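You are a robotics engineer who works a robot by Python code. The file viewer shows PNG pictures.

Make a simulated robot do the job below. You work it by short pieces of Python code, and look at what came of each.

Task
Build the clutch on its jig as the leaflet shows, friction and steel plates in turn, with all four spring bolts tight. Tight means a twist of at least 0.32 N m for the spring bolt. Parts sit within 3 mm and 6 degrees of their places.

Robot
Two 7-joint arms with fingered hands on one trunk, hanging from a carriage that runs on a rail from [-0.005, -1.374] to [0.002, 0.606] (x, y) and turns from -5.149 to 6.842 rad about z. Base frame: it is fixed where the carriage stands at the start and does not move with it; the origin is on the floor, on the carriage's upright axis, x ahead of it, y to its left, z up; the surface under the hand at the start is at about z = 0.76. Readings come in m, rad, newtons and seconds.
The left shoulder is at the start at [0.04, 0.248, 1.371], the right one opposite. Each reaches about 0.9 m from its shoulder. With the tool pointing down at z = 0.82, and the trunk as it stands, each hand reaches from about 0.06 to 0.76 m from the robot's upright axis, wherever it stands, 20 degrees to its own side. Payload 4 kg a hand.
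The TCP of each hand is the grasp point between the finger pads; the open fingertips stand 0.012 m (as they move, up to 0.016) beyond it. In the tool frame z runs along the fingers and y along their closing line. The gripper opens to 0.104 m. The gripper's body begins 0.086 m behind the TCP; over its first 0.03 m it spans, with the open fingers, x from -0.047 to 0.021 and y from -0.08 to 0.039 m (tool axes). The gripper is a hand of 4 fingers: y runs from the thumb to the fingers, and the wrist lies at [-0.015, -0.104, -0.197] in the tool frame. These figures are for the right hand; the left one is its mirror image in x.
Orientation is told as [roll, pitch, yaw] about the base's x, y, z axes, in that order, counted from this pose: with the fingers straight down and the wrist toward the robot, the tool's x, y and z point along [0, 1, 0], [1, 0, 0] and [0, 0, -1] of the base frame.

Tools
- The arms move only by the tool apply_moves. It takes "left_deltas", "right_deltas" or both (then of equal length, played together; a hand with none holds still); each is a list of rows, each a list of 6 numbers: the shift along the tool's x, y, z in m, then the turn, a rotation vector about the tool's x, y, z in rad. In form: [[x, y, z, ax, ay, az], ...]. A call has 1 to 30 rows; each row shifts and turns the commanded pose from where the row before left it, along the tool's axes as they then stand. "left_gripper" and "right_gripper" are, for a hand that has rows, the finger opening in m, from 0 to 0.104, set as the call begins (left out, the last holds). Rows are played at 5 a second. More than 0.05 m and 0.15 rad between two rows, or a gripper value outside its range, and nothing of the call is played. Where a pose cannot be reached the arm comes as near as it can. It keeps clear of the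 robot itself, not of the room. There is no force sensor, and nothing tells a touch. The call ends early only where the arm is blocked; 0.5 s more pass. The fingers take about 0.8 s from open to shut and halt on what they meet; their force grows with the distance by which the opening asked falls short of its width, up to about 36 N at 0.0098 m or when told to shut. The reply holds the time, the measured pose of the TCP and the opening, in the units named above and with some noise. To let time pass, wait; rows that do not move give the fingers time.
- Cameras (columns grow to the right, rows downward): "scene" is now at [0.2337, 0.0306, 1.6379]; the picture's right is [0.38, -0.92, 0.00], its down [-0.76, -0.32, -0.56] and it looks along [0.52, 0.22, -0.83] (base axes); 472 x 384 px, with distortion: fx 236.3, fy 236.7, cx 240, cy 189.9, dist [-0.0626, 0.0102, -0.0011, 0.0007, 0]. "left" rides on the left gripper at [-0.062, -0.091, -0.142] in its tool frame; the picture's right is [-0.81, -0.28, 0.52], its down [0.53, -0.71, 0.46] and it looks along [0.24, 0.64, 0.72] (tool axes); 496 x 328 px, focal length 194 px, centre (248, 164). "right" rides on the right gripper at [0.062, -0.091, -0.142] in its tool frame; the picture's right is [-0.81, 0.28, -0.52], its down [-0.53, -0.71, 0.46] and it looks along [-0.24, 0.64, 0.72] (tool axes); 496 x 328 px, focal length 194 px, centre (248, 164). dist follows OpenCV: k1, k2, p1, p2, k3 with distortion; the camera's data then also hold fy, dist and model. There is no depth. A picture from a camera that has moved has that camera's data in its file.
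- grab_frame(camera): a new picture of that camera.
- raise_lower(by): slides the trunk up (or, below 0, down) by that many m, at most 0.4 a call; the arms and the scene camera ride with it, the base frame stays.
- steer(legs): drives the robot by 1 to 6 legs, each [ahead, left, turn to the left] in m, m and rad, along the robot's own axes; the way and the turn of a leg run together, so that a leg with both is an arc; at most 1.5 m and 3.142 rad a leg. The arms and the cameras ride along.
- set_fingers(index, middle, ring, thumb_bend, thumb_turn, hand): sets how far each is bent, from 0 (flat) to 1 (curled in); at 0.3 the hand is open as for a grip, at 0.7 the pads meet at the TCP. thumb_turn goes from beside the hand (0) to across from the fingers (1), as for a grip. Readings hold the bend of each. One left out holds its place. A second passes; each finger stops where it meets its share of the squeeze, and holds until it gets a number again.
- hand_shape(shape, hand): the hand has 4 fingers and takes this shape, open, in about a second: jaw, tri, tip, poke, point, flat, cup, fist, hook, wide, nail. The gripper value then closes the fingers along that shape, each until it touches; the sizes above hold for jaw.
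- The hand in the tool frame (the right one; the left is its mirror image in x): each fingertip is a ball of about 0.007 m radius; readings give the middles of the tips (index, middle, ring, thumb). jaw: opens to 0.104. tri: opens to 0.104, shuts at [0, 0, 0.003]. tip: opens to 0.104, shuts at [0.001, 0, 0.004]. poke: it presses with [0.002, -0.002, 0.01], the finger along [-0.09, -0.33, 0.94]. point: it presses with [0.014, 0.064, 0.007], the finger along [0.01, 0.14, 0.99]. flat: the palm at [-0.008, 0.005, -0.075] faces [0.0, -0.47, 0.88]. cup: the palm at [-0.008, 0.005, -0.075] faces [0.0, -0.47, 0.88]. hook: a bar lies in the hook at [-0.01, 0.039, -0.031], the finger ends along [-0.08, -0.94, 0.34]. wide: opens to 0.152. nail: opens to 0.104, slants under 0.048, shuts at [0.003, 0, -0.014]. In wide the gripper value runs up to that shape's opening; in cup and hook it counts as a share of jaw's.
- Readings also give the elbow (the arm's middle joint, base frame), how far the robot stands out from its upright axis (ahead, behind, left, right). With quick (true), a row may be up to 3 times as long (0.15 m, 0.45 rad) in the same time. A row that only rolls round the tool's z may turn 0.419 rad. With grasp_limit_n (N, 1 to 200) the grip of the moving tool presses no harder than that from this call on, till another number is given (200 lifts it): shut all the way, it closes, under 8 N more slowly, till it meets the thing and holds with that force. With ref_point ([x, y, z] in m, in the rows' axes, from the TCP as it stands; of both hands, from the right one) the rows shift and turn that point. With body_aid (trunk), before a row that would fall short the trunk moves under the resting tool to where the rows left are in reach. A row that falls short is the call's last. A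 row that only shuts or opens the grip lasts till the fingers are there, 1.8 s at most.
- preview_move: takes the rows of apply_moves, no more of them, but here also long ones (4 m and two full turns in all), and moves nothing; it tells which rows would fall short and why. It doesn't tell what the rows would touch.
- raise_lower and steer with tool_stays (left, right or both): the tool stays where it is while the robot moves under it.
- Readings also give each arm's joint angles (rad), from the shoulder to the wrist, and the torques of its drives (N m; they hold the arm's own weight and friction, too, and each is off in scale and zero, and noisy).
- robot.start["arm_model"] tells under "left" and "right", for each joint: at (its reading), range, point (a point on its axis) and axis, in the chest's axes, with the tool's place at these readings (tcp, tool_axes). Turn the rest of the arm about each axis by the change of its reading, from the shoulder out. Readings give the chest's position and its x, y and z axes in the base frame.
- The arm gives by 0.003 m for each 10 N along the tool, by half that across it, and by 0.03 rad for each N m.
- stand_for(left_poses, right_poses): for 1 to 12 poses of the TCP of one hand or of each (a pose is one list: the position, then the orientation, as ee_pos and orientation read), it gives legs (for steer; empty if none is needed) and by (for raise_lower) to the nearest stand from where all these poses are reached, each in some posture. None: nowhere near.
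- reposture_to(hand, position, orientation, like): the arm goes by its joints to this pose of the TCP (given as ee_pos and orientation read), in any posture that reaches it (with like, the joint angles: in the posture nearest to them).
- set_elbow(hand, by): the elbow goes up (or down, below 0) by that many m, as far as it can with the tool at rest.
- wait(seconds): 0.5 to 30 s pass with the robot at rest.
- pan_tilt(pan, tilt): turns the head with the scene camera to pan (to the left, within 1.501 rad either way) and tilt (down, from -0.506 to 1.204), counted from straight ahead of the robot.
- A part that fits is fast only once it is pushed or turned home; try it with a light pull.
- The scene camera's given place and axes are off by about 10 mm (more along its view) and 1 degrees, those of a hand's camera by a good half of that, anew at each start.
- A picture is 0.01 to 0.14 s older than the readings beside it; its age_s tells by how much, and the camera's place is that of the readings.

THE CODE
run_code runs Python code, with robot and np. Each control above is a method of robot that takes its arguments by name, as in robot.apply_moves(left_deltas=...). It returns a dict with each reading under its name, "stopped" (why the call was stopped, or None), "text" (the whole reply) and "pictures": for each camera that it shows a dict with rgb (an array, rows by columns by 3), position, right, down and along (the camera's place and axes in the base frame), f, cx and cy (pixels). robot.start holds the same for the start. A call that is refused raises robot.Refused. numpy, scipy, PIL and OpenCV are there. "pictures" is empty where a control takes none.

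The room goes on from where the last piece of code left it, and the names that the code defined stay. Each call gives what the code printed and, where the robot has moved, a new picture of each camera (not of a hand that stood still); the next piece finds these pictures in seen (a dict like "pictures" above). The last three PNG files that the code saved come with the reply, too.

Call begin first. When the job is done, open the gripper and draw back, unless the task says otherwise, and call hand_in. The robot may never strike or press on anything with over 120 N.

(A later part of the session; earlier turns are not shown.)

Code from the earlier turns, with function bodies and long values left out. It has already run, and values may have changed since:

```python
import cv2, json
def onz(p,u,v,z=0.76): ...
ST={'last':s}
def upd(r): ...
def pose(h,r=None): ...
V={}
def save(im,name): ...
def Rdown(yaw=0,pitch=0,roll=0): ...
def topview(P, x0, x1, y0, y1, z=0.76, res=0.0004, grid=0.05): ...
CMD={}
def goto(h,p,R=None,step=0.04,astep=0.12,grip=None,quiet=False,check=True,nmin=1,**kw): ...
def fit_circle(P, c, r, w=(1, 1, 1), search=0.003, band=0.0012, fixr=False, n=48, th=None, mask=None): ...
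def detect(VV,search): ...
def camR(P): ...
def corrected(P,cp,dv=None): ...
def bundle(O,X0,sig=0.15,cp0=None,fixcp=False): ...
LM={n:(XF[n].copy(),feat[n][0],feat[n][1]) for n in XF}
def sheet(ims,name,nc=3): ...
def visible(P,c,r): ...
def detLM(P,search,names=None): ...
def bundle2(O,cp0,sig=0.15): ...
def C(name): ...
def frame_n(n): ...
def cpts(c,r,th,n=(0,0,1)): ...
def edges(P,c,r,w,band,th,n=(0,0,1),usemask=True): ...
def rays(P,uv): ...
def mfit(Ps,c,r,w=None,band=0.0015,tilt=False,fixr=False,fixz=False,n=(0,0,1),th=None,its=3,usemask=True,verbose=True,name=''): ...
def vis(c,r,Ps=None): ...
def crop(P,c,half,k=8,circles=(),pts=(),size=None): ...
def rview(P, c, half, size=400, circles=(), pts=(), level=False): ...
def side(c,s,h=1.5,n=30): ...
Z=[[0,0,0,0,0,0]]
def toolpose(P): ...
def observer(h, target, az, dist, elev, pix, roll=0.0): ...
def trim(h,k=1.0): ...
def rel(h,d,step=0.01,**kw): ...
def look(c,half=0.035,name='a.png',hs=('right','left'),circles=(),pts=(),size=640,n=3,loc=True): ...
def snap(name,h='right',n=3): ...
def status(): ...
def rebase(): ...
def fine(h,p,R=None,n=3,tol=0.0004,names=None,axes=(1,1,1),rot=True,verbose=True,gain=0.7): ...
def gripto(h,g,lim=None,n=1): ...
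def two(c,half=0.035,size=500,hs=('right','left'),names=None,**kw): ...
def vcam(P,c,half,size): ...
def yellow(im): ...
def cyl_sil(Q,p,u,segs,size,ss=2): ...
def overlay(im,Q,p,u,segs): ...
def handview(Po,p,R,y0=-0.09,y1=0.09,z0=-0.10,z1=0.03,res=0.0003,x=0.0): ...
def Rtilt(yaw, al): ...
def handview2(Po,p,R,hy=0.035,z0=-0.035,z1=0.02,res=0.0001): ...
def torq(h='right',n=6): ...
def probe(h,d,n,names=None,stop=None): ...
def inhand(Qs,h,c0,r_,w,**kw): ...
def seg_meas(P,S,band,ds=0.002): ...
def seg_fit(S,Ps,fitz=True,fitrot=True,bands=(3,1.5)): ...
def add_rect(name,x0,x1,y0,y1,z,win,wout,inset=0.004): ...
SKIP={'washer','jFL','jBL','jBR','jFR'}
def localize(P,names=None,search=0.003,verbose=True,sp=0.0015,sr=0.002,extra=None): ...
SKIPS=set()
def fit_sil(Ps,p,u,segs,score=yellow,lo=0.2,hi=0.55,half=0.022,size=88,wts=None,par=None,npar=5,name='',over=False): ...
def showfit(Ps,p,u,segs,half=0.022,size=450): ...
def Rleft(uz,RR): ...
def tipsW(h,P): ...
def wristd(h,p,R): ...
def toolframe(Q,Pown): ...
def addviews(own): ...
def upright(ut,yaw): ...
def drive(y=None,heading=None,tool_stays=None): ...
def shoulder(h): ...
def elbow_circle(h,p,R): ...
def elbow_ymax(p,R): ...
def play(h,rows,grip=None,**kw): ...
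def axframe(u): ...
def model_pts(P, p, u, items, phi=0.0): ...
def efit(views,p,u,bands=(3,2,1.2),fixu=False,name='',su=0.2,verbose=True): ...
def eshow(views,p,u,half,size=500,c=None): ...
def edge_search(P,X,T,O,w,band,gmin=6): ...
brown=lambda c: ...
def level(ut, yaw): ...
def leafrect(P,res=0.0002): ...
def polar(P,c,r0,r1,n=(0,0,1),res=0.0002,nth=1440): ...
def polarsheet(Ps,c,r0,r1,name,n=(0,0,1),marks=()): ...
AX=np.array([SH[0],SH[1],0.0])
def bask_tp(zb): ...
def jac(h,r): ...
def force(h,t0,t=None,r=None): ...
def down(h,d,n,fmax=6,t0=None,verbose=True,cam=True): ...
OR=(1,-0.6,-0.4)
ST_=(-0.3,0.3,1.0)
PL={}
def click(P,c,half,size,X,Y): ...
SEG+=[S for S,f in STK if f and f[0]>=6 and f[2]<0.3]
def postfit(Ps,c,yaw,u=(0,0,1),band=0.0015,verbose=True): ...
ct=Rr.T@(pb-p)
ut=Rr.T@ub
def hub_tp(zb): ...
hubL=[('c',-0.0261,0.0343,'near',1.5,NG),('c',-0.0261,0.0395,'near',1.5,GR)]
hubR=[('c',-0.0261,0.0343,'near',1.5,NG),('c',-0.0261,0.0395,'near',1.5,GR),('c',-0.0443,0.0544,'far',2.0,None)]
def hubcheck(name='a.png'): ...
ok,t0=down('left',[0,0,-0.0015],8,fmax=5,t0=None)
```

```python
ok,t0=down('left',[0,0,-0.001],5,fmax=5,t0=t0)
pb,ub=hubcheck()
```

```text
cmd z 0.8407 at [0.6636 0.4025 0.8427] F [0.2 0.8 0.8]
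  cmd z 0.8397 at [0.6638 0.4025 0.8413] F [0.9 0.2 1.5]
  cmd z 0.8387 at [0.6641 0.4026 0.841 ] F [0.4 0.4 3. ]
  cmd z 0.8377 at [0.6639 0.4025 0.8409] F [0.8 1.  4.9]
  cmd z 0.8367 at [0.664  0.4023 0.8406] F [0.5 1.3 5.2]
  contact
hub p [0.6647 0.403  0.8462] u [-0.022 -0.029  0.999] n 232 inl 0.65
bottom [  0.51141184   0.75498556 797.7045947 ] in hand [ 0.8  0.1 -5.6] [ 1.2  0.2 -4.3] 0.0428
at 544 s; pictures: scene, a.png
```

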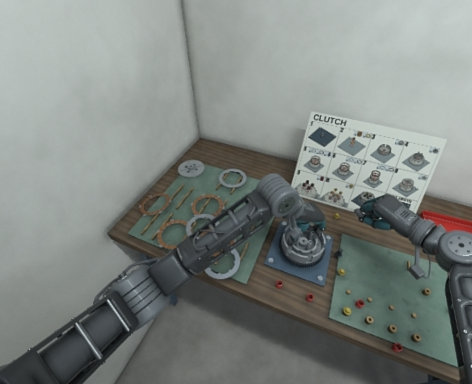

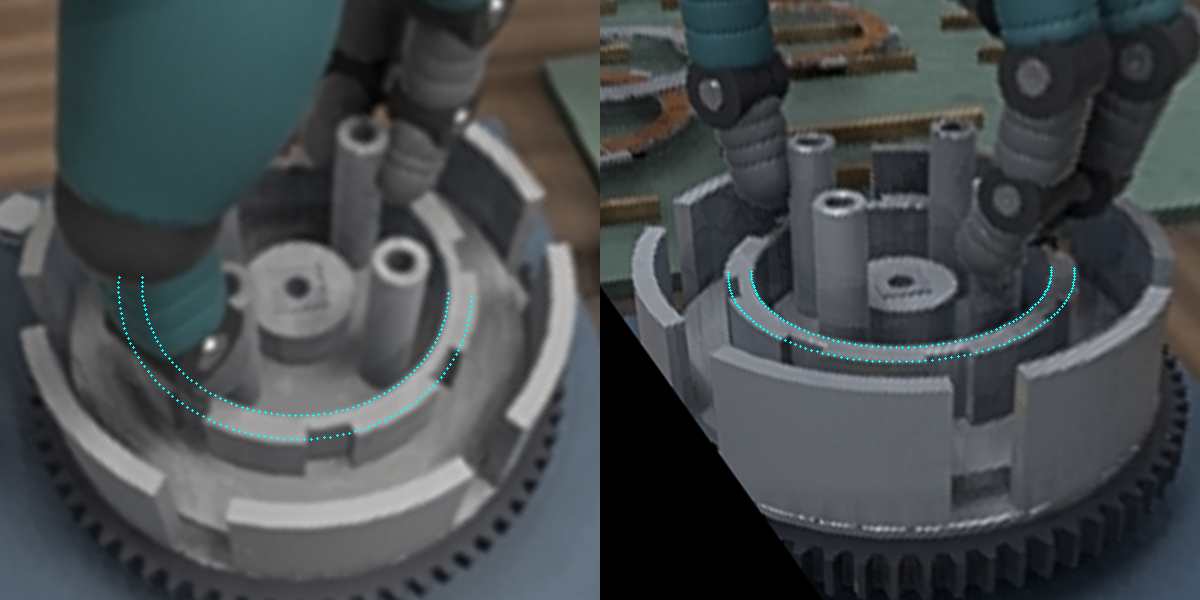

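```python
rel('left',[0,0,0.003],quiet=True)
r=play('left',Z*4,grip=0.06,grasp_limit_n=200); print(r['left_finger_gap'])
r=play('left',Z*2,grip=0.07); print(r['left_finger_gap'])
rel('left',[0,0,0.05],step=0.01)
SKIP=set(SKIP)|{'shaft'} if isinstance(SKIP,(set,)) else list(SKIP)+['shaft']
print(SKIP,SKIPS,list(LM))
Q={h:localize(snap('k'+h,h,3),verbose=True) for h in ('right','left')}
vw=[(Q['left'],hubL),(Q['right'],hubR[:2])]
pb,ub=efit(vw,pb,np.array([0,0,1.]),name='hub',bands=(3,1.5,1.2))
sheet(eshow(vw,pb,ub,0.07,600,c=pb-[0,0,0.035]),'a.png',2)
```

```text
0.0607
0.0699
t=548.2 left [0.6641, 0.402, 0.8908] [-0.018, -0.009, -0.765] gap 0.0699 err mm [-0.6 -2.5  1.1] mrad [-1. -4. -2.]
{'washer', 'bhole', 'jBR', 'jFR', 'jFL', 'shaft', 'jBL'} set() ['bhole', 'hold1', 'hold2', 'hold3', 'hold4', 'jBL', 'jBR', 'jFR', 'peg1', 'peg2', 'peg3', 'peg4', 'shaft', 'washer', 'jFL']
loc right [] 28 dv [-0.5  0.8  0.2 -0.2  0.7 -0.6] sd [0.3  0.16 0.28 0.54 0.75 1.06] med res 0.46
loc left ['hold2', 'hold3', 'hold4', 'peg2', 'peg3', 'peg4'] 27 dv [-1.5 -0.6  0.  -0.5 -0.7  0.6] sd [0.1  0.08 0.09 0.45 0.71 0.22] med res 0.22
hub p [0.6647 0.4029 0.8464] u [-0.014 -0.033  0.999] n 239 inl 0.68
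at 548 s; pictures: scene, left, a.png
```

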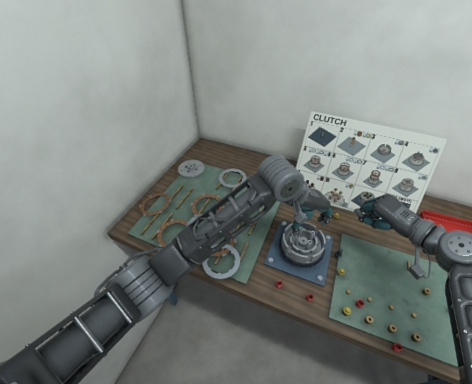

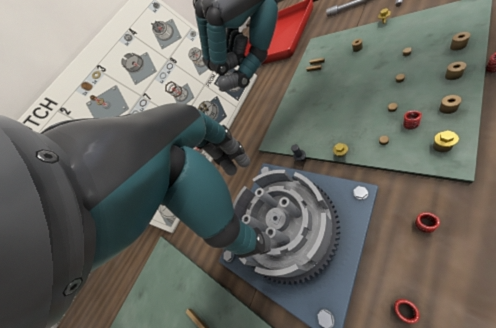

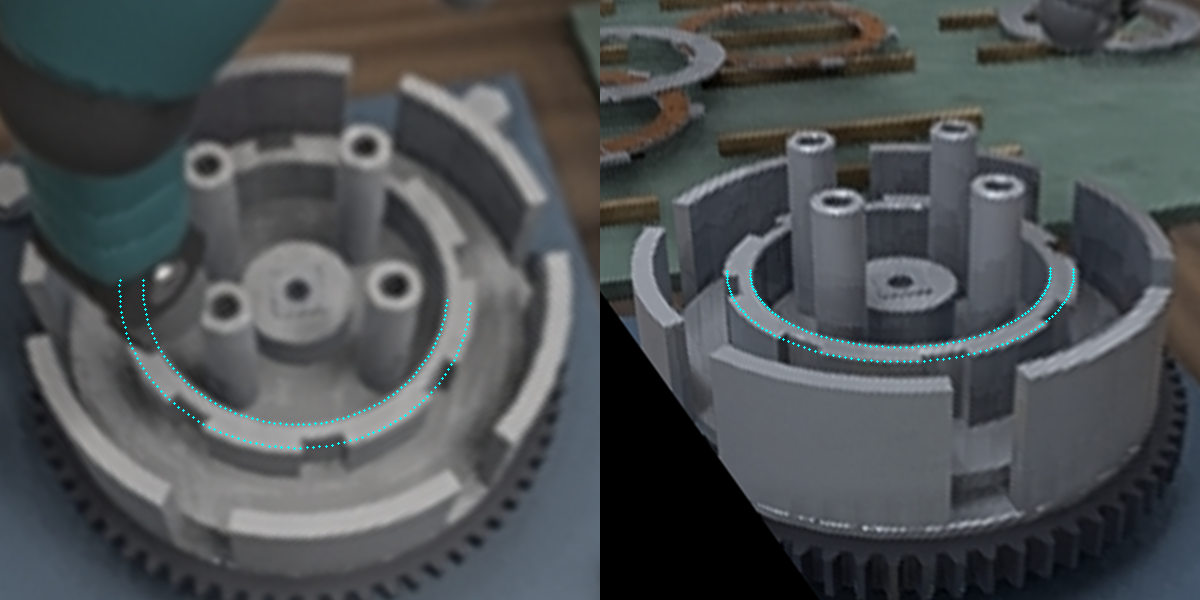

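```python
goto('left',[0.655,0.42,0.93],Rdown(-0.543))
r=upd(robot.hand_shape(shape='wide',hand='left')); print([k for k in r.keys()])
for g in (0.152,0.135,0.12,0.107):
    r=play('left',Z*3,grip=g); print(g,r['left_finger_gap'],r['left_fingertips'],{k:r[k] for k in r if 'bend' in k and 'left' in k})
ims=[]; Q=two(CMD['left'][0]+[0,0,0.02],0.10,600); sheet(ims,'a.png',2)
```

```text
t=549.0 left [0.6533, 0.4194, 0.93] [0.006, -0.001, -0.537] gap 0.0701 err mm [-1.7 -0.6 -0. ] mrad [ 5. -4.  6.]
['stopped', 'text', 'time_s', 'left_ee_pos', 'left_orientation', 'left_finger_gap', 'left_shape', 'left_bend', 'left_fingertips', 'left_joint angles', 'left_joint torques', 'left_elbow', 'right_ee_pos', 'right_orientation', 'right_finger_gap', 'right_shape', 'right_bend', 'right_fingertips', 'right_joint angles', 'right_joint torques', 'right_elbow', 'trunk travel left (down, up)', 'robot x, y, heading', 'stands out', 'chest position', 'chest axes', 'head pan, tilt', 'pictures']
0.152 0.1519 [[-0.0059, 0.0827, -0.0151], [0.0103, 0.084, -0.013], [0.0271, 0.083, -0.0171], [0.0003, -0.0833, -0.0153]] {'left_bend': [0.14, 0.16, 0.13, 0.0, 1.0]}
0.135 0.1336 [[-0.0059, 0.0695, -0.0046], [0.0114, 0.072, -0.005], [0.0277, 0.075, -0.0105], [0.0001, -0.0702, -0.005]] {'left_bend': [0.24, 0.23, 0.19, 0.01, 1.0]}
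0.12 0.1197 [[-0.0061, 0.066, -0.0013], [0.011, 0.0669, -0.0001], [0.0274, 0.0676, -0.0036], [0.0001, -0.0673, -0.0026]] {'left_bend': [0.26, 0.26, 0.25, 0.03, 0.98]}
0.107 0.1075 [[-0.0056, 0.0589, 0.0017], [0.0112, 0.0597, 0.0034], [0.0272, 0.0623, -0.0007], [0.0001, -0.0611, 0.0014]] {'left_bend': [0.3, 0.3, 0.29, 0.34, 0.97]}
at 555 s; pictures: scene, left, a.png
```

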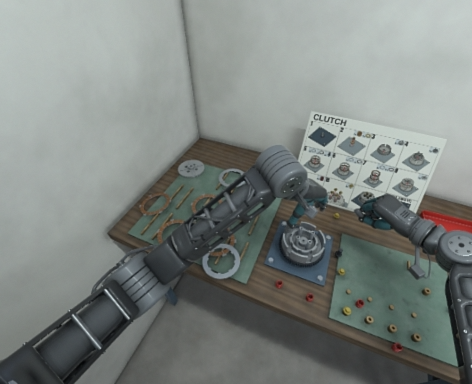

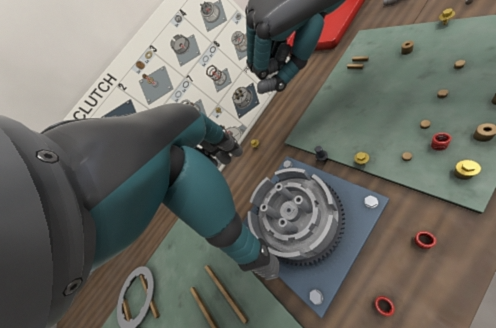

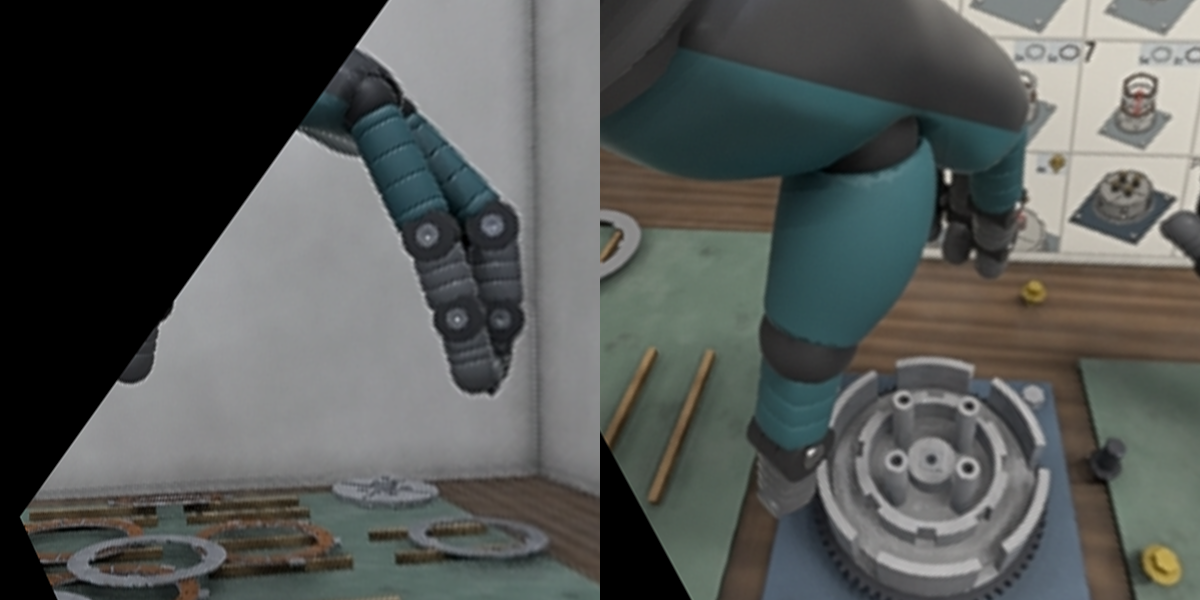

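```python
goto('left',[0.667,0.404,0.865],Rdown(-0.543),grip=0.12)
r=play('left',Z*3,grip=0.12); print(r['left_finger_gap'],r['left_fingertips'],r['left_bend'])
ims=[]; Q=two(CMD['left'][0]+[0,0,0.0],0.10,600); 
r=upd(robot.set_fingers(middle=0.1,ring=0.1,hand='left')); print(r['left_finger_gap'],r['left_fingertips'],r['left_bend'],r['left_shape'])
Q=two(CMD['left'][0]+[0,0,0.0],0.10,600); 
sheet(ims,'a.png',2)
```

```text
t=556.2 left [0.6675, 0.4038, 0.8659] [0.006, -0.002, -0.541] gap 0.1208 err mm [ 0.5 -0.2  0.9] mrad [ 4. -5.  2.]
0.1208 [[-0.0057, 0.0661, -0.0019], [0.0113, 0.0674, 0.0], [0.0264, 0.0669, -0.0053], [-0.0005, -0.0675, -0.0027]] [0.26, 0.26, 0.25, 0.01, 0.98]
0.1191 [[-0.0057, 0.0661, -0.0019], [0.0108, 0.092, -0.0065], [0.0302, 0.0861, -0.0126], [-0.0002, -0.0677, -0.0028]] [0.26, 0.1, 0.1, 0.05, 1.0] fingers
at 558 s; pictures: scene, left, a.png
```

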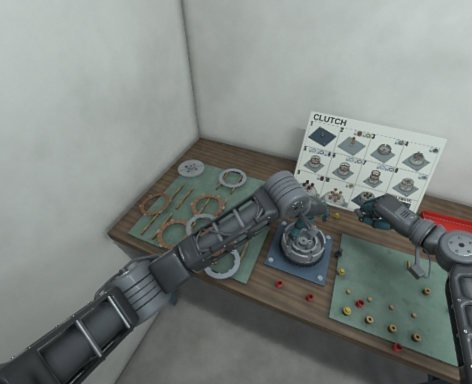

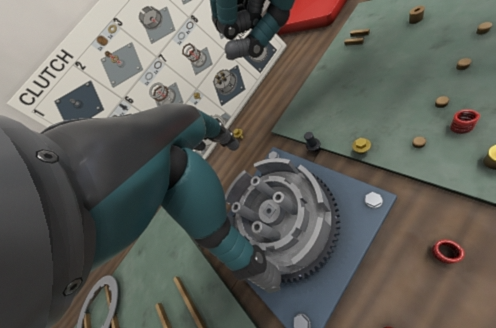

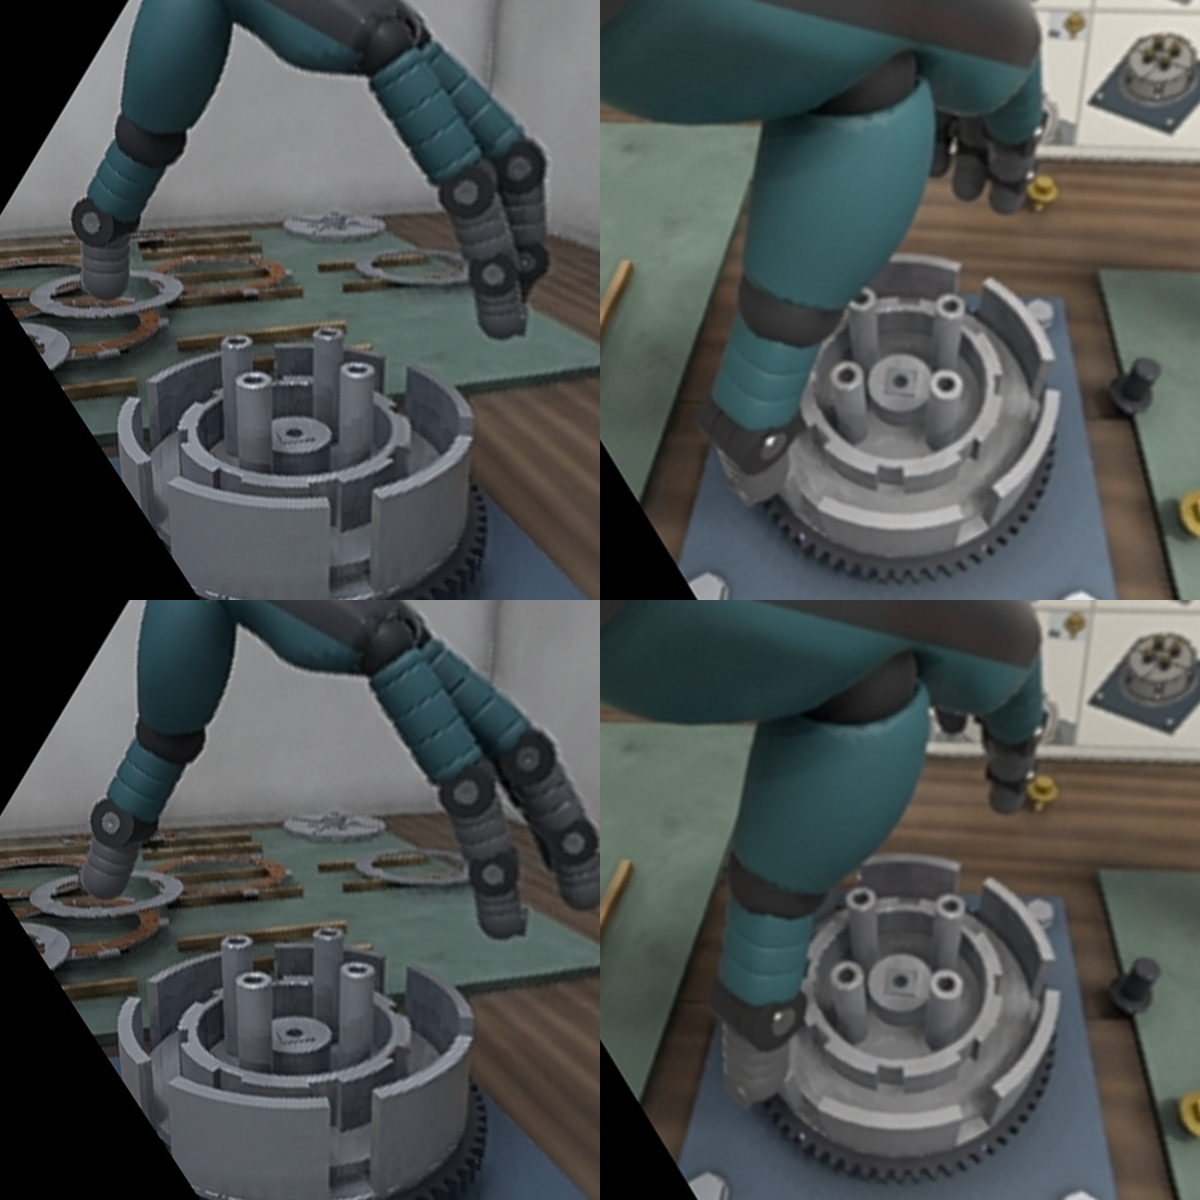

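```python
r=upd(robot.hand_shape(shape='wide',hand='left'))
goto('left',[0.667,0.42,0.90],Rdown(-0.543))
names=[]
for nm,p,yaw in [('p0',(0.62,0.66,0.87),0.0),('p1',(0.68,0.76,0.86),0.0),('p2',(0.60,0.80,0.86),0.2),('p3',(0.66,0.89,0.86),0.3)]:
    goto('left',p,Rdown(yaw)); print(ST['last']['left_elbow'])
    P=snap(nm,'left',3); localize(P); names.append(nm)
sheet([cv2.resize(V[n]['rgb'],None,fx=1.6,fy=1.6,interpolation=cv2.INTER_CUBIC) for n in names],'a.png',2)
```

```text
t=560.4 left [0.6678, 0.4199, 0.9027] [0.006, -0.002, -0.541] gap 0.1513 err mm [ 0.8 -0.1  2.7] mrad [ 4. -5.  2.]
t=562.2 left [0.6179, 0.6594, 0.8715] [-0.004, -0.003, -0.006] gap 0.1513 err mm [-2.1 -0.6  1.5] mrad [-4. -3. -6.]
[0.2409, 0.8353, 0.9089]
loc left [] 29 dv [-0.9 -0.3 -0.4 -0.7  1.1 -1.8] sd [0.13 0.08 0.07 0.42 0.71 0.44] med res 0.37
t=563.5 left [0.6798, 0.7591, 0.861] [-0.002, -0.005, 0.002] gap 0.1513 err mm [-0.2 -0.9  1. ] mrad [-2. -5.  2.]
[0.254, 0.8518, 0.9325]
loc left [] 12 dv [-1.   0.4  1.3 -2.3  0.1  1.5] sd [0.25 0.14 0.16 0.92 1.32 0.64] med res 0.35
t=566.5 left [0.6005, 0.7979, 0.8608] [-0.004, -0.009, 0.194] gap 0.1513 err mm [ 0.5 -2.1  0.8] mrad [ -2. -10.  -6.]
[0.1808, 0.8932, 0.9238]
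loc left [] 5 dv [-0.  -0.7  2.4 -1.6 -1.4 -0.9] sd [1.5  0.17 0.35 1.25 1.62 0.62] med res 0.26
lowered left elbow [0.196, 0.8213, 0.8684]
t=570.1 left [0.6593, 0.8908, 0.8625] [-0.005, -0.003, 0.301] gap 0.1513 err mm [-0.7  0.8  2.5] mrad [-4. -4.  1.]
[0.2387, 0.8344, 0.9089]
loc left [] 3 dv [-0.   1.3  1.6  0.3 -0.2  0.5] sd [1.5  0.23 0.79 1.99 1.97 1.01] med res 0.27
at 570 s; pictures: scene, left, a.png
```

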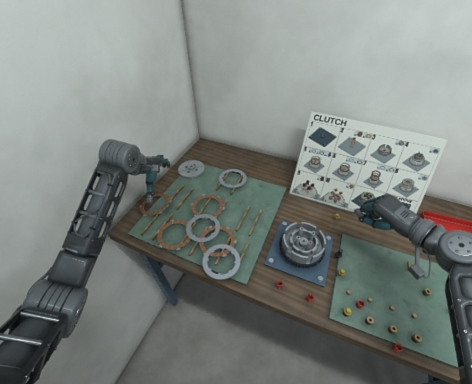

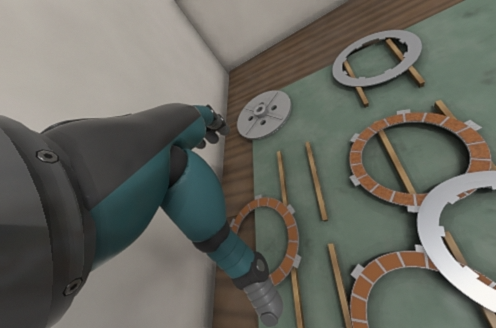

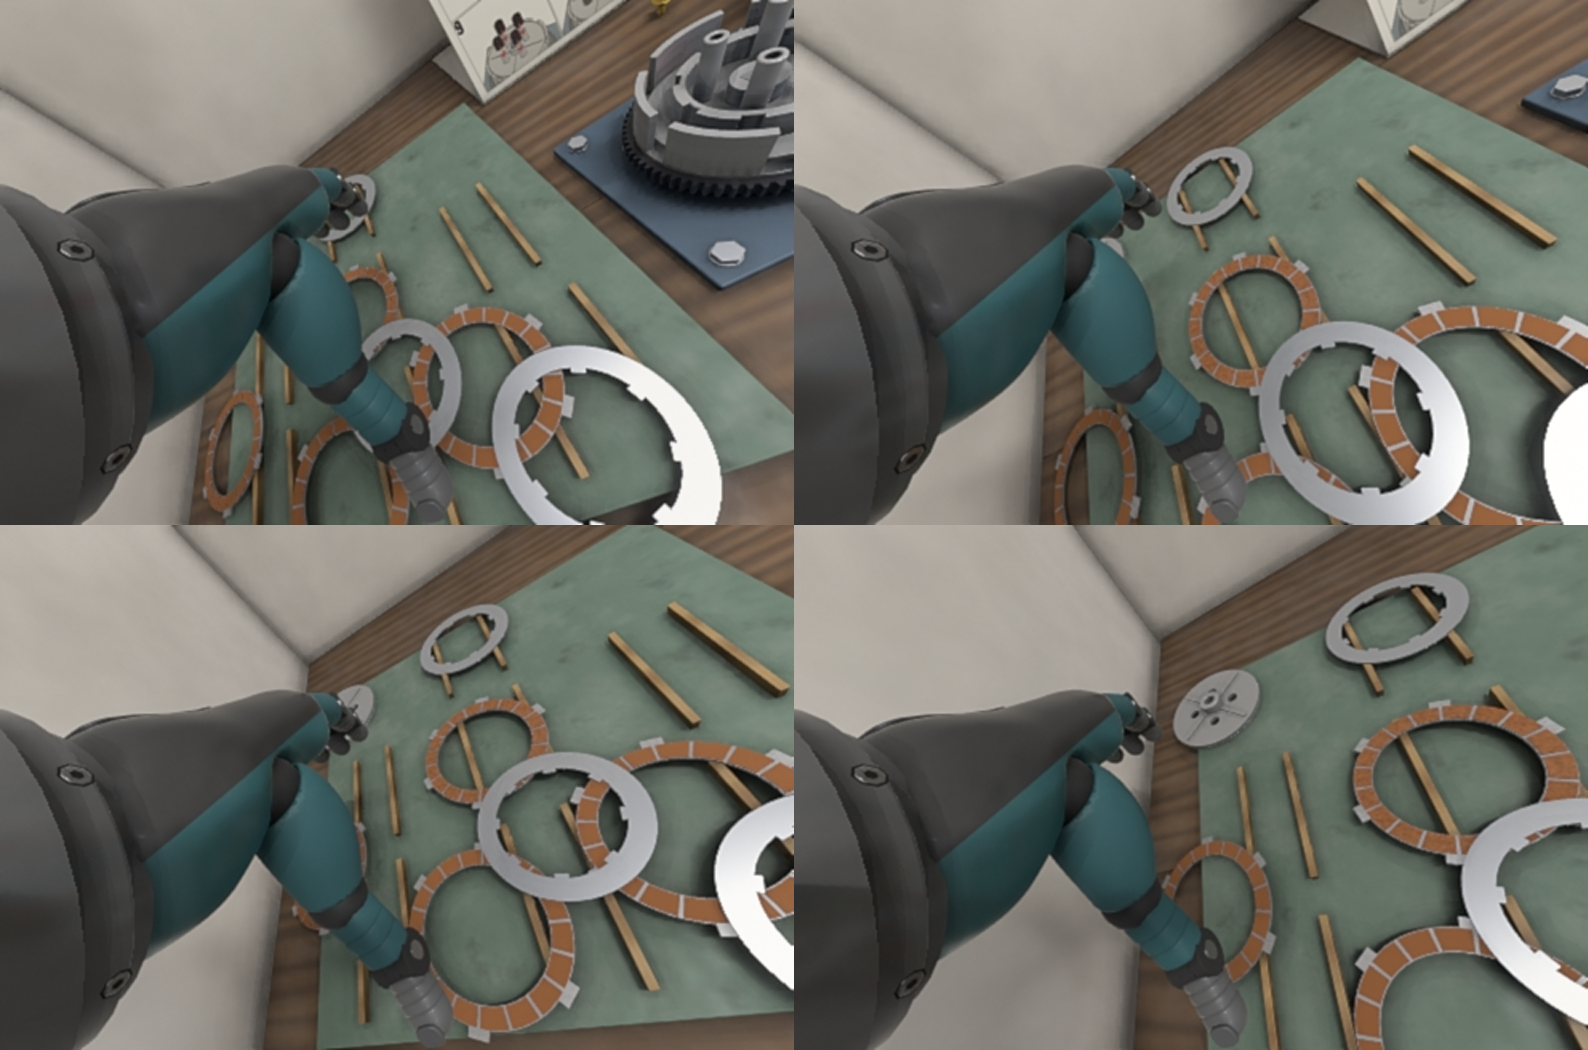

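```python
Ps=[C(n) for n in ('p0','p1','p3','m0')]
x=mfit(Ps,PL['FD'][:3],0.0544,OR,band=0.003,tilt=True,fixr=True,n=(0,0.1,1),name='FD')
x2=mfit(Ps,x[:3],0.043,-np.array(OR),band=0.002,tilt=True,fixr=True,n=(x[4],x[5],1),name='FDin')
ims=[rview(P,x[:3],0.085,520,circles=[(x[:3],0.0544,(x[4],x[5],1)),(x2[:3],0.043,(x2[4],x2[5],1))]) for P in Ps]
sheet(ims,'a.png',2)
sheet([topview(C(n),0.47,0.80,0.55,1.0,z=0.779,res=0.0006) for n in ('p1','p2','p3','p0')],'b.png',2)
```

```text
FD c [0.6401 0.9187 0.7741] r 0.0544 tilt [-0.046  0.101] views 4 pts 70 inl 0.64 rms 0.19
FDin c [0.6393 0.9187 0.7761] r 0.043 tilt [-0.06   0.127] views 4 pts 66 inl 0.68 rms 0.19
at 570 s; pictures: a.png, b.png
```

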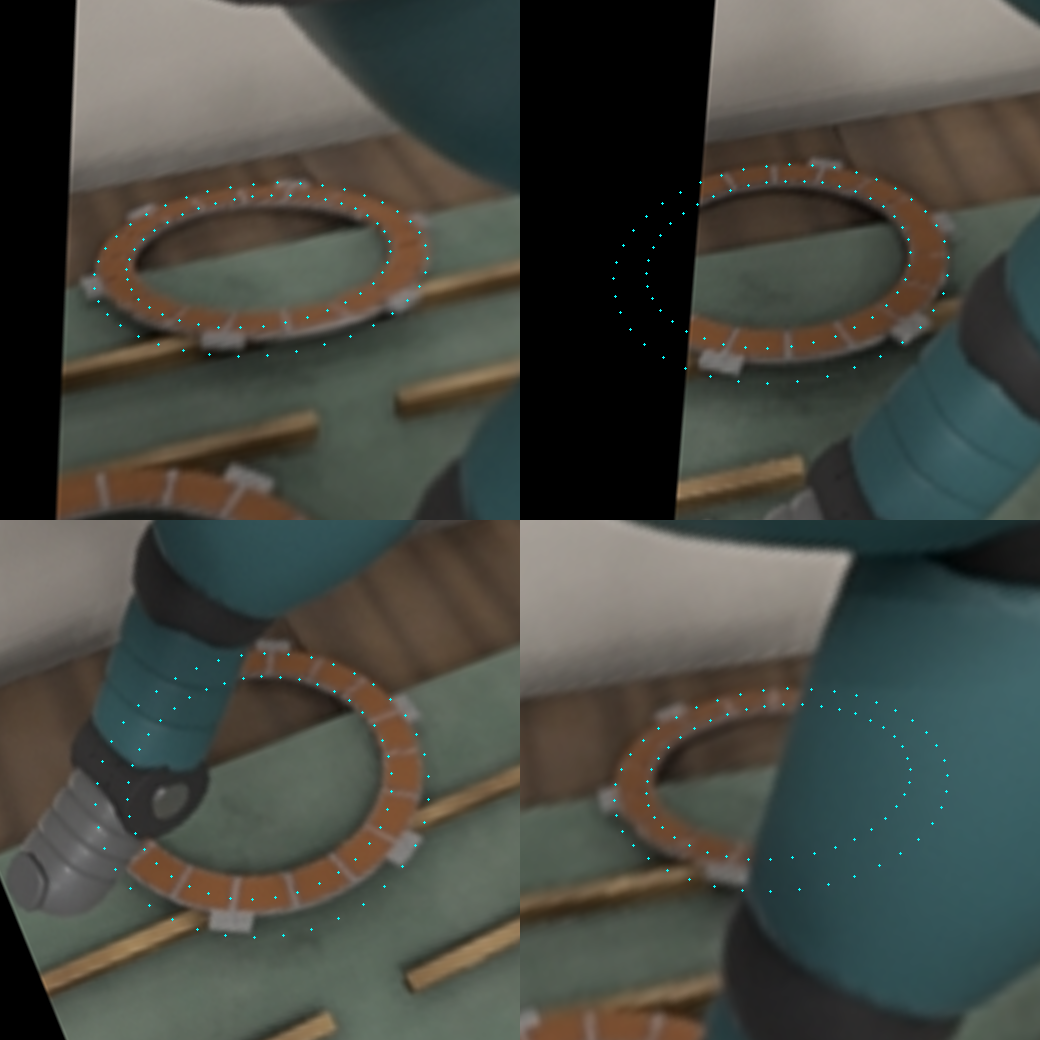

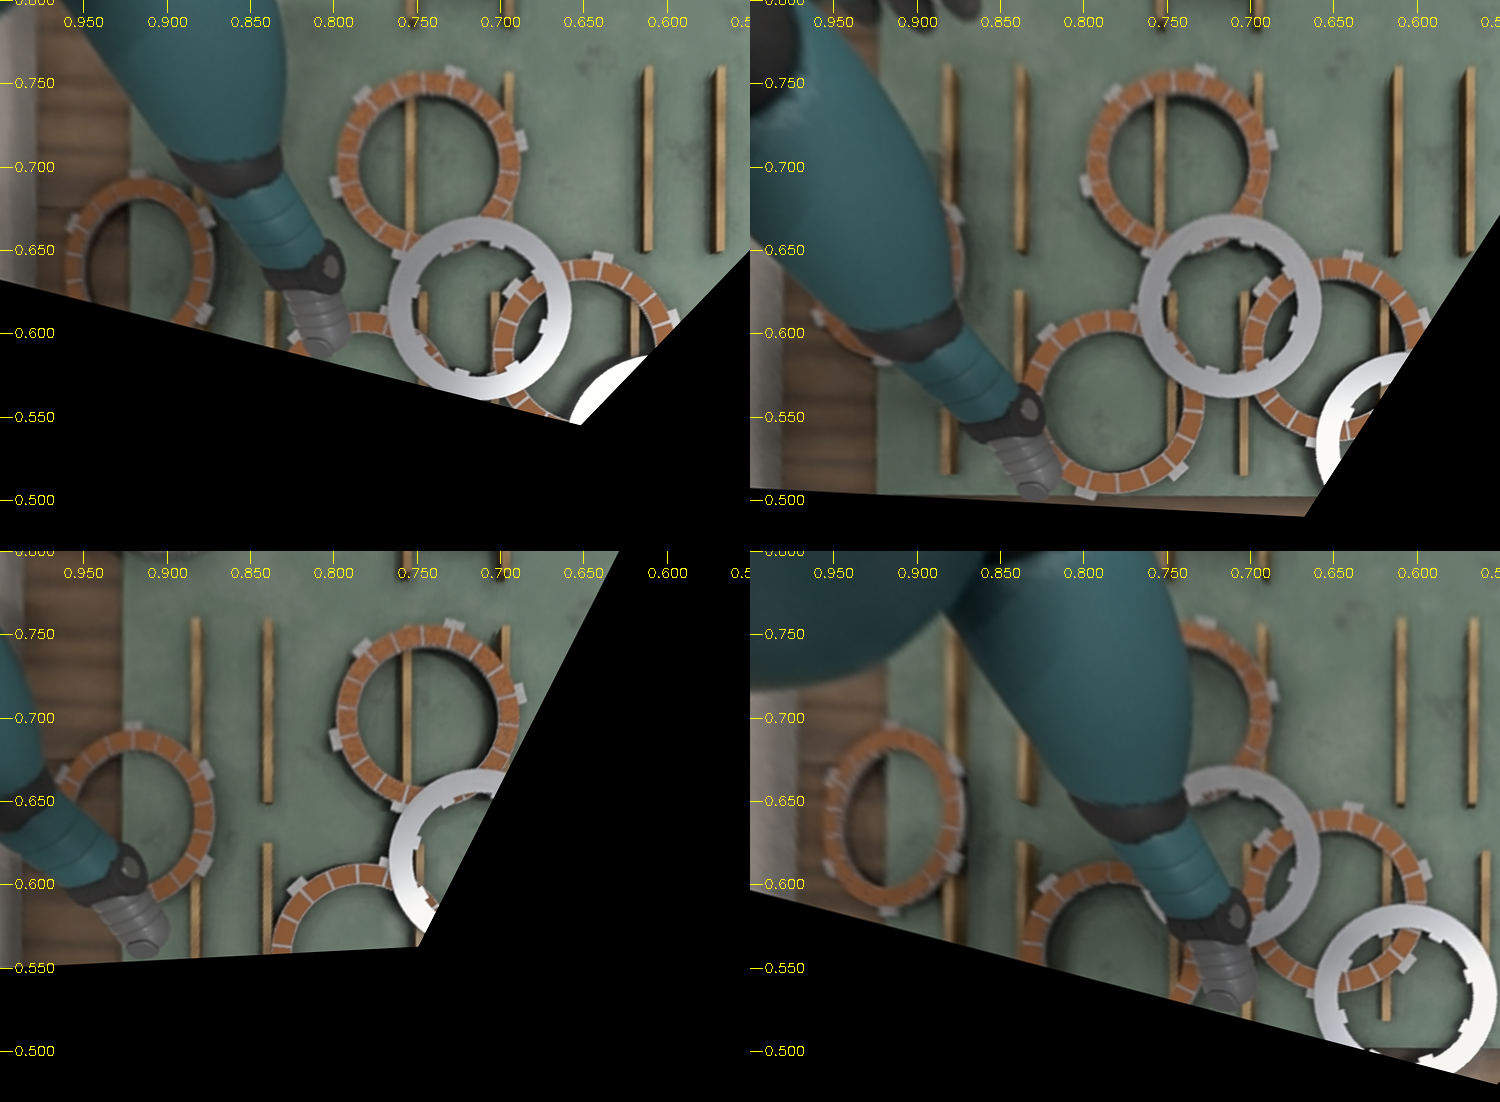

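```python
Ps=[C(n) for n in ('p0','p1','p3','m0')]
x=mfit(Ps,[0.639,0.925,0.772],0.0544,OR,band=0.004,tilt=True,fixr=True,n=(0,0.17,1),name='FD',its=4)
x2=mfit(Ps,x[:3],0.043,-np.array(OR),band=0.002,tilt=True,fixr=True,n=(x[4],x[5],1),name='FDin')
ims=[rview(P,x[:3],0.085,520,circles=[(x[:3],0.0544,(x[4],x[5],1)),(x2[:3],0.043,(x2[4],x2[5],1))]) for P in Ps]
sheet(ims,'a.png',2)
PL['FD']=x
Pa=[C(n) for n in ('p0','p1','p2','p3')]
for k in ('FA','FB','FC','SA','SB'):
    y=mfit(Pa,PL[k][:3],0.0544,OR if k[0]=='F' else ST_,band=0.002,tilt=True,fixr=True,n=(PL[k][4],PL[k][5],1),name=k)
print([S['name'] for S in SEG]); print(SEG[0])
```

```text
FD c [0.6422 0.9256 0.7724] r 0.0544 tilt [-0.005  0.17 ] views 4 pts 91 inl 0.77 rms 0.21
FDin c [0.6421 0.9255 0.7729] r 0.043 tilt [-0.002  0.174] views 4 pts 117 inl 0.72 rms 0.21
FA c [0.7015 0.7432 0.7791] r 0.0544 tilt [-0.028 -0.005] views 4 pts 129 inl 0.71 rms 0.2
FB c [0.5591 0.7825 0.78  ] r 0.0544 tilt [-0.     0.011] views 4 pts 80 inl 0.88 rms 0.16
FC c [0.5902 0.6494 0.78  ] r 0.0544 tilt [ 0.002 -0.002] views 3 pts 118 inl 0.82 rms 0.18
SA c [0.5329 0.607  0.781 ] r 0.0544 tilt [-0.044  0.002] views 3 pts 88 inl 0.88 rms 0.15
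SB c [0.615  0.7121 0.7822] r 0.0544 tilt [-0.004 -0.013] views 4 pts 178 inl 0.74 rms 0.2
['plate', 'plate', 'plate', 'plate', 'plate', 'plate', 'rmat', 'rmat', 'rmat', 'rmat', 'rmat', 'jFL', 'jFL', 'jFL', 'jFL', 'jFL', 'jFL', 'jBL', 'jBL', 'jBL', 'jBL', 'jBL', 'jBL', 'jBR', 'jBR', 'jBR', 'jBR', 'jBR', 'jBR', 'jFR', 'jFR', 'jFR', 'jFR', 'jFR', 'jFR', 'plate', 'stick', 'stick', 'stick', 'stick', 'stick', 'stick', 'stick', 'stick', 'stick', 'stick', 'stick', 'stick', 'stick', 'lmat', 'lmat']
{'name': 'plate', 'A': array([0.57712781, 0.32      , 0.76759729]), 'B': array([0.57731382, 0.4865    , 0.76759729]), 'n': array([-1.,  0.,  0.]), 'w': (-1, 0, 1), 'mode': 'in', 'ds': 0.004}
at 570 s; pictures: a.png
```

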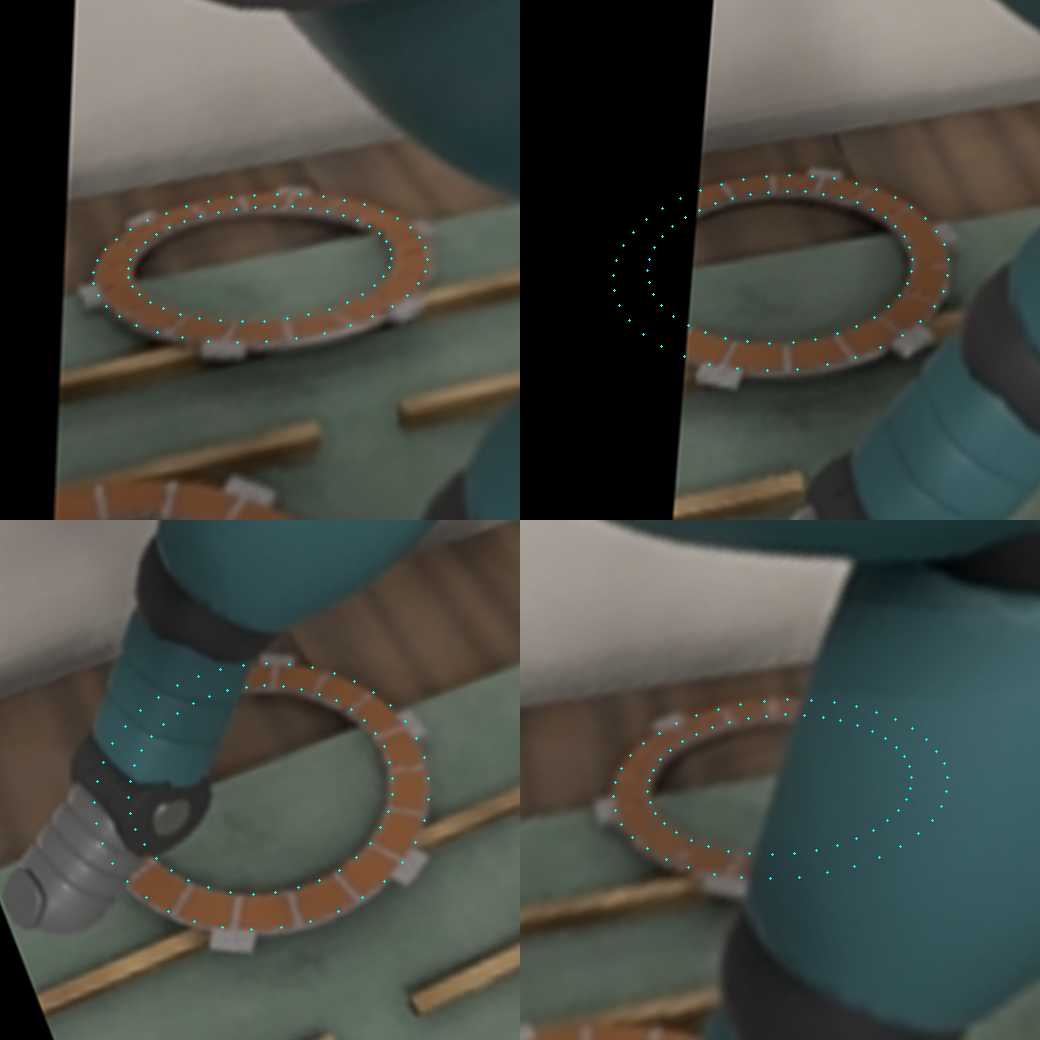

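```python
r=upd(robot.hand_shape(shape='poke',hand='left')); print(r['left_fingertips'])
def tipw(h,i,P=None):
    p,R=pose(h) if P is None else toolpose(P); return p+R@np.array(ST['last'][h+'_fingertips'][i])
tp=np.array(r['left_fingertips'][0]); R_=Rdown(0.2)
goto('left',np.array([0.6385,0.899,0.80])-R_@tp,R_); print(ST['last']['left_elbow'])
P=snap('t','left',3); Q=localize(P); print(tipw('left',0,P))
x=mfit([Q],PL['FD'][:3],0.0544,OR,band=0.003,tilt=False,fixr=True,fixz=True,n=(0,0.17,1),name='FD')
save(rview(Q,[0.64,0.90,0.78],0.08,800,circles=[(x[:3],0.0544,(x[4],x[5],1))],pts=[tipw('left',0,P),tipw('left',0,P)*[1,1,0]+[0,0,0.776]]),'a.png')
```

```text
[[-0.0015, 0.007, 0.0049], [0.009, -0.0029, -0.0417], [0.0253, -0.0074, -0.05], [-0.011, 0.0022, -0.038]]
t=573.1 left [0.6304, 0.8976, 0.8041] [-0.001, -0.006, 0.195] gap 0.0 err mm [-0.9 -1.5 -0.8] mrad [ 0. -6. -5.]
[0.1966, 0.8408, 0.8839]
loc left [] 3 dv [-0.2  0.6  0.1  0.  -0.4  2.9] sd [1.5  0.14 0.65 2.   1.96 0.87] med res 0.37
[0.63212815 0.89605297 0.80114588]
FD c [0.6447 0.9258 0.7724] r 0.0544 tilt [0.   0.17] views 1 pts 24 inl 0.88 rms 0.16
at 573 s; pictures: scene, left, a.png
```

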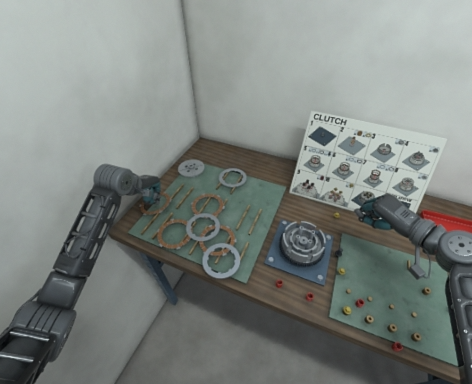

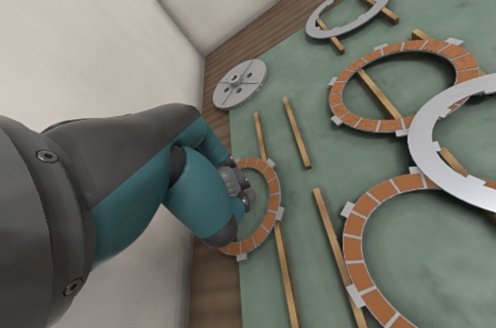

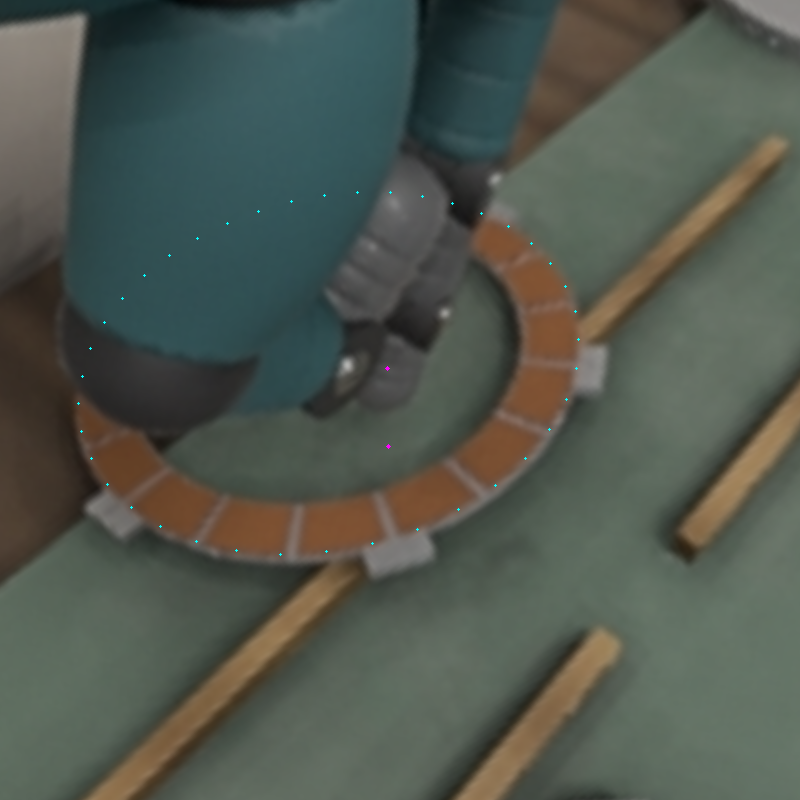

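```python
Qv=vcam(Q,[0.64,0.90,0.78],0.08,800); e1=onz(Qv,605,634,0.776); e2=onz(Qv,688,535,0.776); print(e1,e2)
r=upd(robot.wait(seconds=0.5)); print(r['left_fingertips'])
t_=tipw('left',0,P); print(t_)
xg=(e1[0]+e2[0])/2+0.002
rel('left',[xg-t_[0],0.0,0.0]); 
ok,t0=down('left',[0,0,-0.005],4,fmax=4,cam=False)
P=snap('t','left',2); Q=localize(P); print(tipw('left',0,P))
ok,t0=down('left',[0,-0.005,0],7,fmax=5,cam=False)
P=snap('t','left',2); Q=localize(P); print(tipw('left',0,P))
save(rview(Q,[0.64,0.88,0.78],0.1,800,pts=[tipw('left',0,P)]),'a.png')
```

```text
[0.62783363 0.84114748 0.776     ] [0.65434839 0.84077855 0.776     ]
[[-0.0021, 0.0006, 0.0034], [0.0094, -0.0041, -0.0471], [0.0248, -0.0071, -0.0553], [-0.0062, -0.0027, -0.0409]]
[0.63212815 0.89605297 0.80114588]
t=574.4 left [0.6425, 0.8991, 0.805] [-0.001, -0.002, 0.197] gap 0.0 err mm [0.2 0.  0.1] mrad [-1. -2. -3.]
  cmd z 0.7999 at [0.6431 0.8979 0.7992] F [-0. -0. -0.]
  cmd z 0.7949 at [0.6434 0.899  0.7952] F [-0.1 -0.1  0.3]
  cmd z 0.7899 at [0.6431 0.8978 0.7903] F [0.3 0.1 0.2]
  cmd z 0.7849 at [0.643  0.8982 0.7864] F [0.1 0.2 0.1]
loc left [] 3 dv [-0.1 -1.   0.7  0.  -0.3  0.7] sd [1.5  0.13 0.56 2.   1.96 0.9 ] med res 0.44
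[0.64514945 0.89576166 0.78294942]
  cmd z 0.7849 at [0.6428 0.8944 0.7848] F [-0. -0. -0.]
  cmd z 0.7849 at [0.643  0.8888 0.785 ] F [ 0.5  0.3 -0.8]
  cmd z 0.7849 at [0.6427 0.8827 0.785 ] F [ 0.5  0.2 -0.8]
  cmd z 0.7849 at [0.6434 0.8792 0.7844] F [ 0.3  0.4 -0.3]
  cmd z 0.7849 at [0.6431 0.8733 0.7842] F [-0.4  0.2  0.1]
  cmd z 0.7849 at [0.6431 0.8683 0.7857] F [-0.1  0.1  0.1]
  cmd z 0.7849 at [0.6432 0.863  0.7855] F [ 0.2  0.2 -0.5]
loc left [] 3 dv [-0.   0.4  0.2  0.   0.2 -0.6] sd [1.5  0.37 0.93 1.99 1.87 1.11] med res 0.36
[0.64452467 0.86184647 0.78116932]
at 581 s; pictures: scene, left, a.png
```

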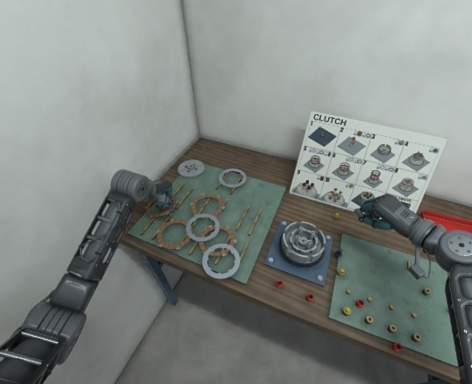

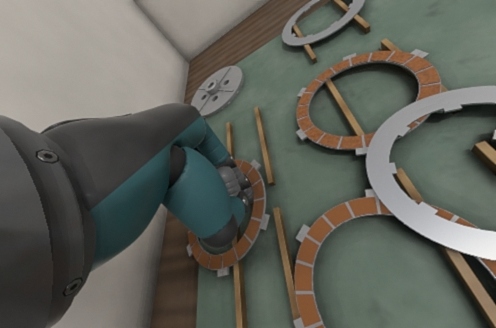

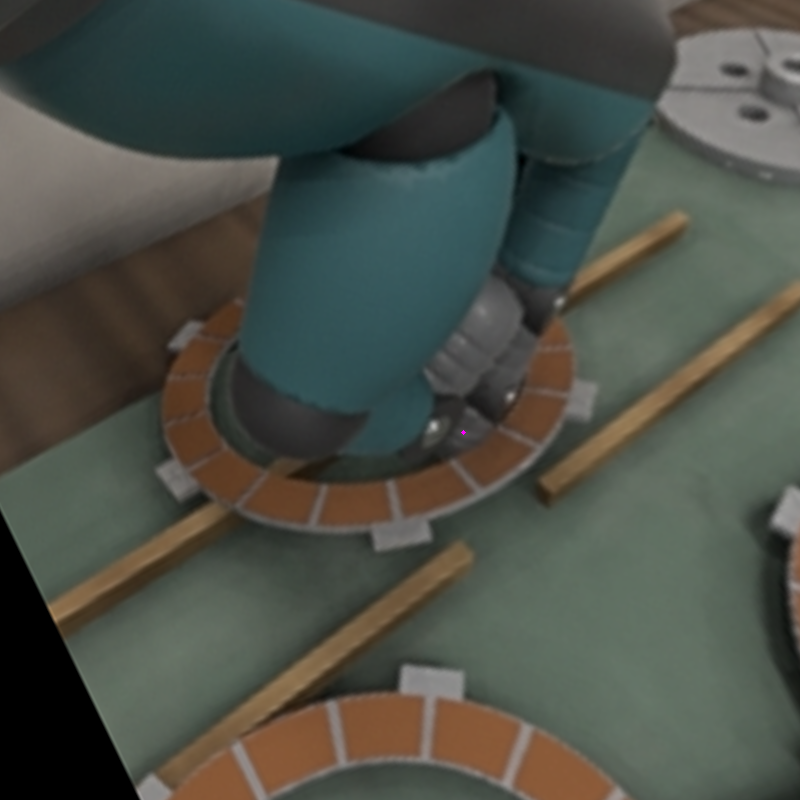

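```python
ok,t0=down('left',[0,-0.005,0],6,fmax=5,cam=False,verbose=False); print(ok)
P=snap('t','left',2); Q=localize(P); print(tipw('left',0,P))
ims=[rview(Q,[0.64,0.87,0.78],0.1,600,pts=[tipw('left',0,P)])]
rel('left',[0,0.004,0],quiet=True); rel('left',[0,0,0.06],step=0.015)
upd(robot.hand_shape(shape='wide',hand='left'))
goto('left',[0.67,0.885,0.85],Rdown(0.1)); print(ST['last']['left_elbow'])
P=snap('p4','left',3); Q=localize(P)
x=mfit([Q],[0.645,0.868,0.7795],0.0544,OR,band=0.005,tilt=False,fixr=True,fixz=True,name='FD',its=4)
ims.append(rview(Q,x[:3],0.1,600,circles=[(x[:3],0.0544)])); sheet(ims,'a.png',2)
```

```text
True
loc left [] 4 dv [ 0.  -0.5  2.6  0.1  0.9  0.1] sd [1.5  0.11 0.24 2.   1.49 0.79] med res 0.31
[0.64485407 0.83146122 0.78362468]
t=586.8 left [0.643, 0.8371, 0.8462] [-0.001, -0.002, 0.197] gap 0.0 err mm [ 0.7 -1.   1.3] mrad [-1. -2. -3.]
t=588.7 left [0.669, 0.8818, 0.8529] [-0.003, 0.0, 0.1] gap 0.1517 err mm [-1.  -3.2  2.9] mrad [-3. -0.  0.]
[0.2429, 0.84, 0.9088]
loc left [] 3 dv [ 0.   0.7  0.   0.1  0.1 -0.8] sd [1.5  0.21 0.78 1.99 1.98 0.93] med res 0.31
FD c [0.6432 0.8706 0.7795] r 0.0544 tilt [0. 0.] views 1 pts 54 inl 0.83 rms 0.22
at 589 s; pictures: scene, left, a.png
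```

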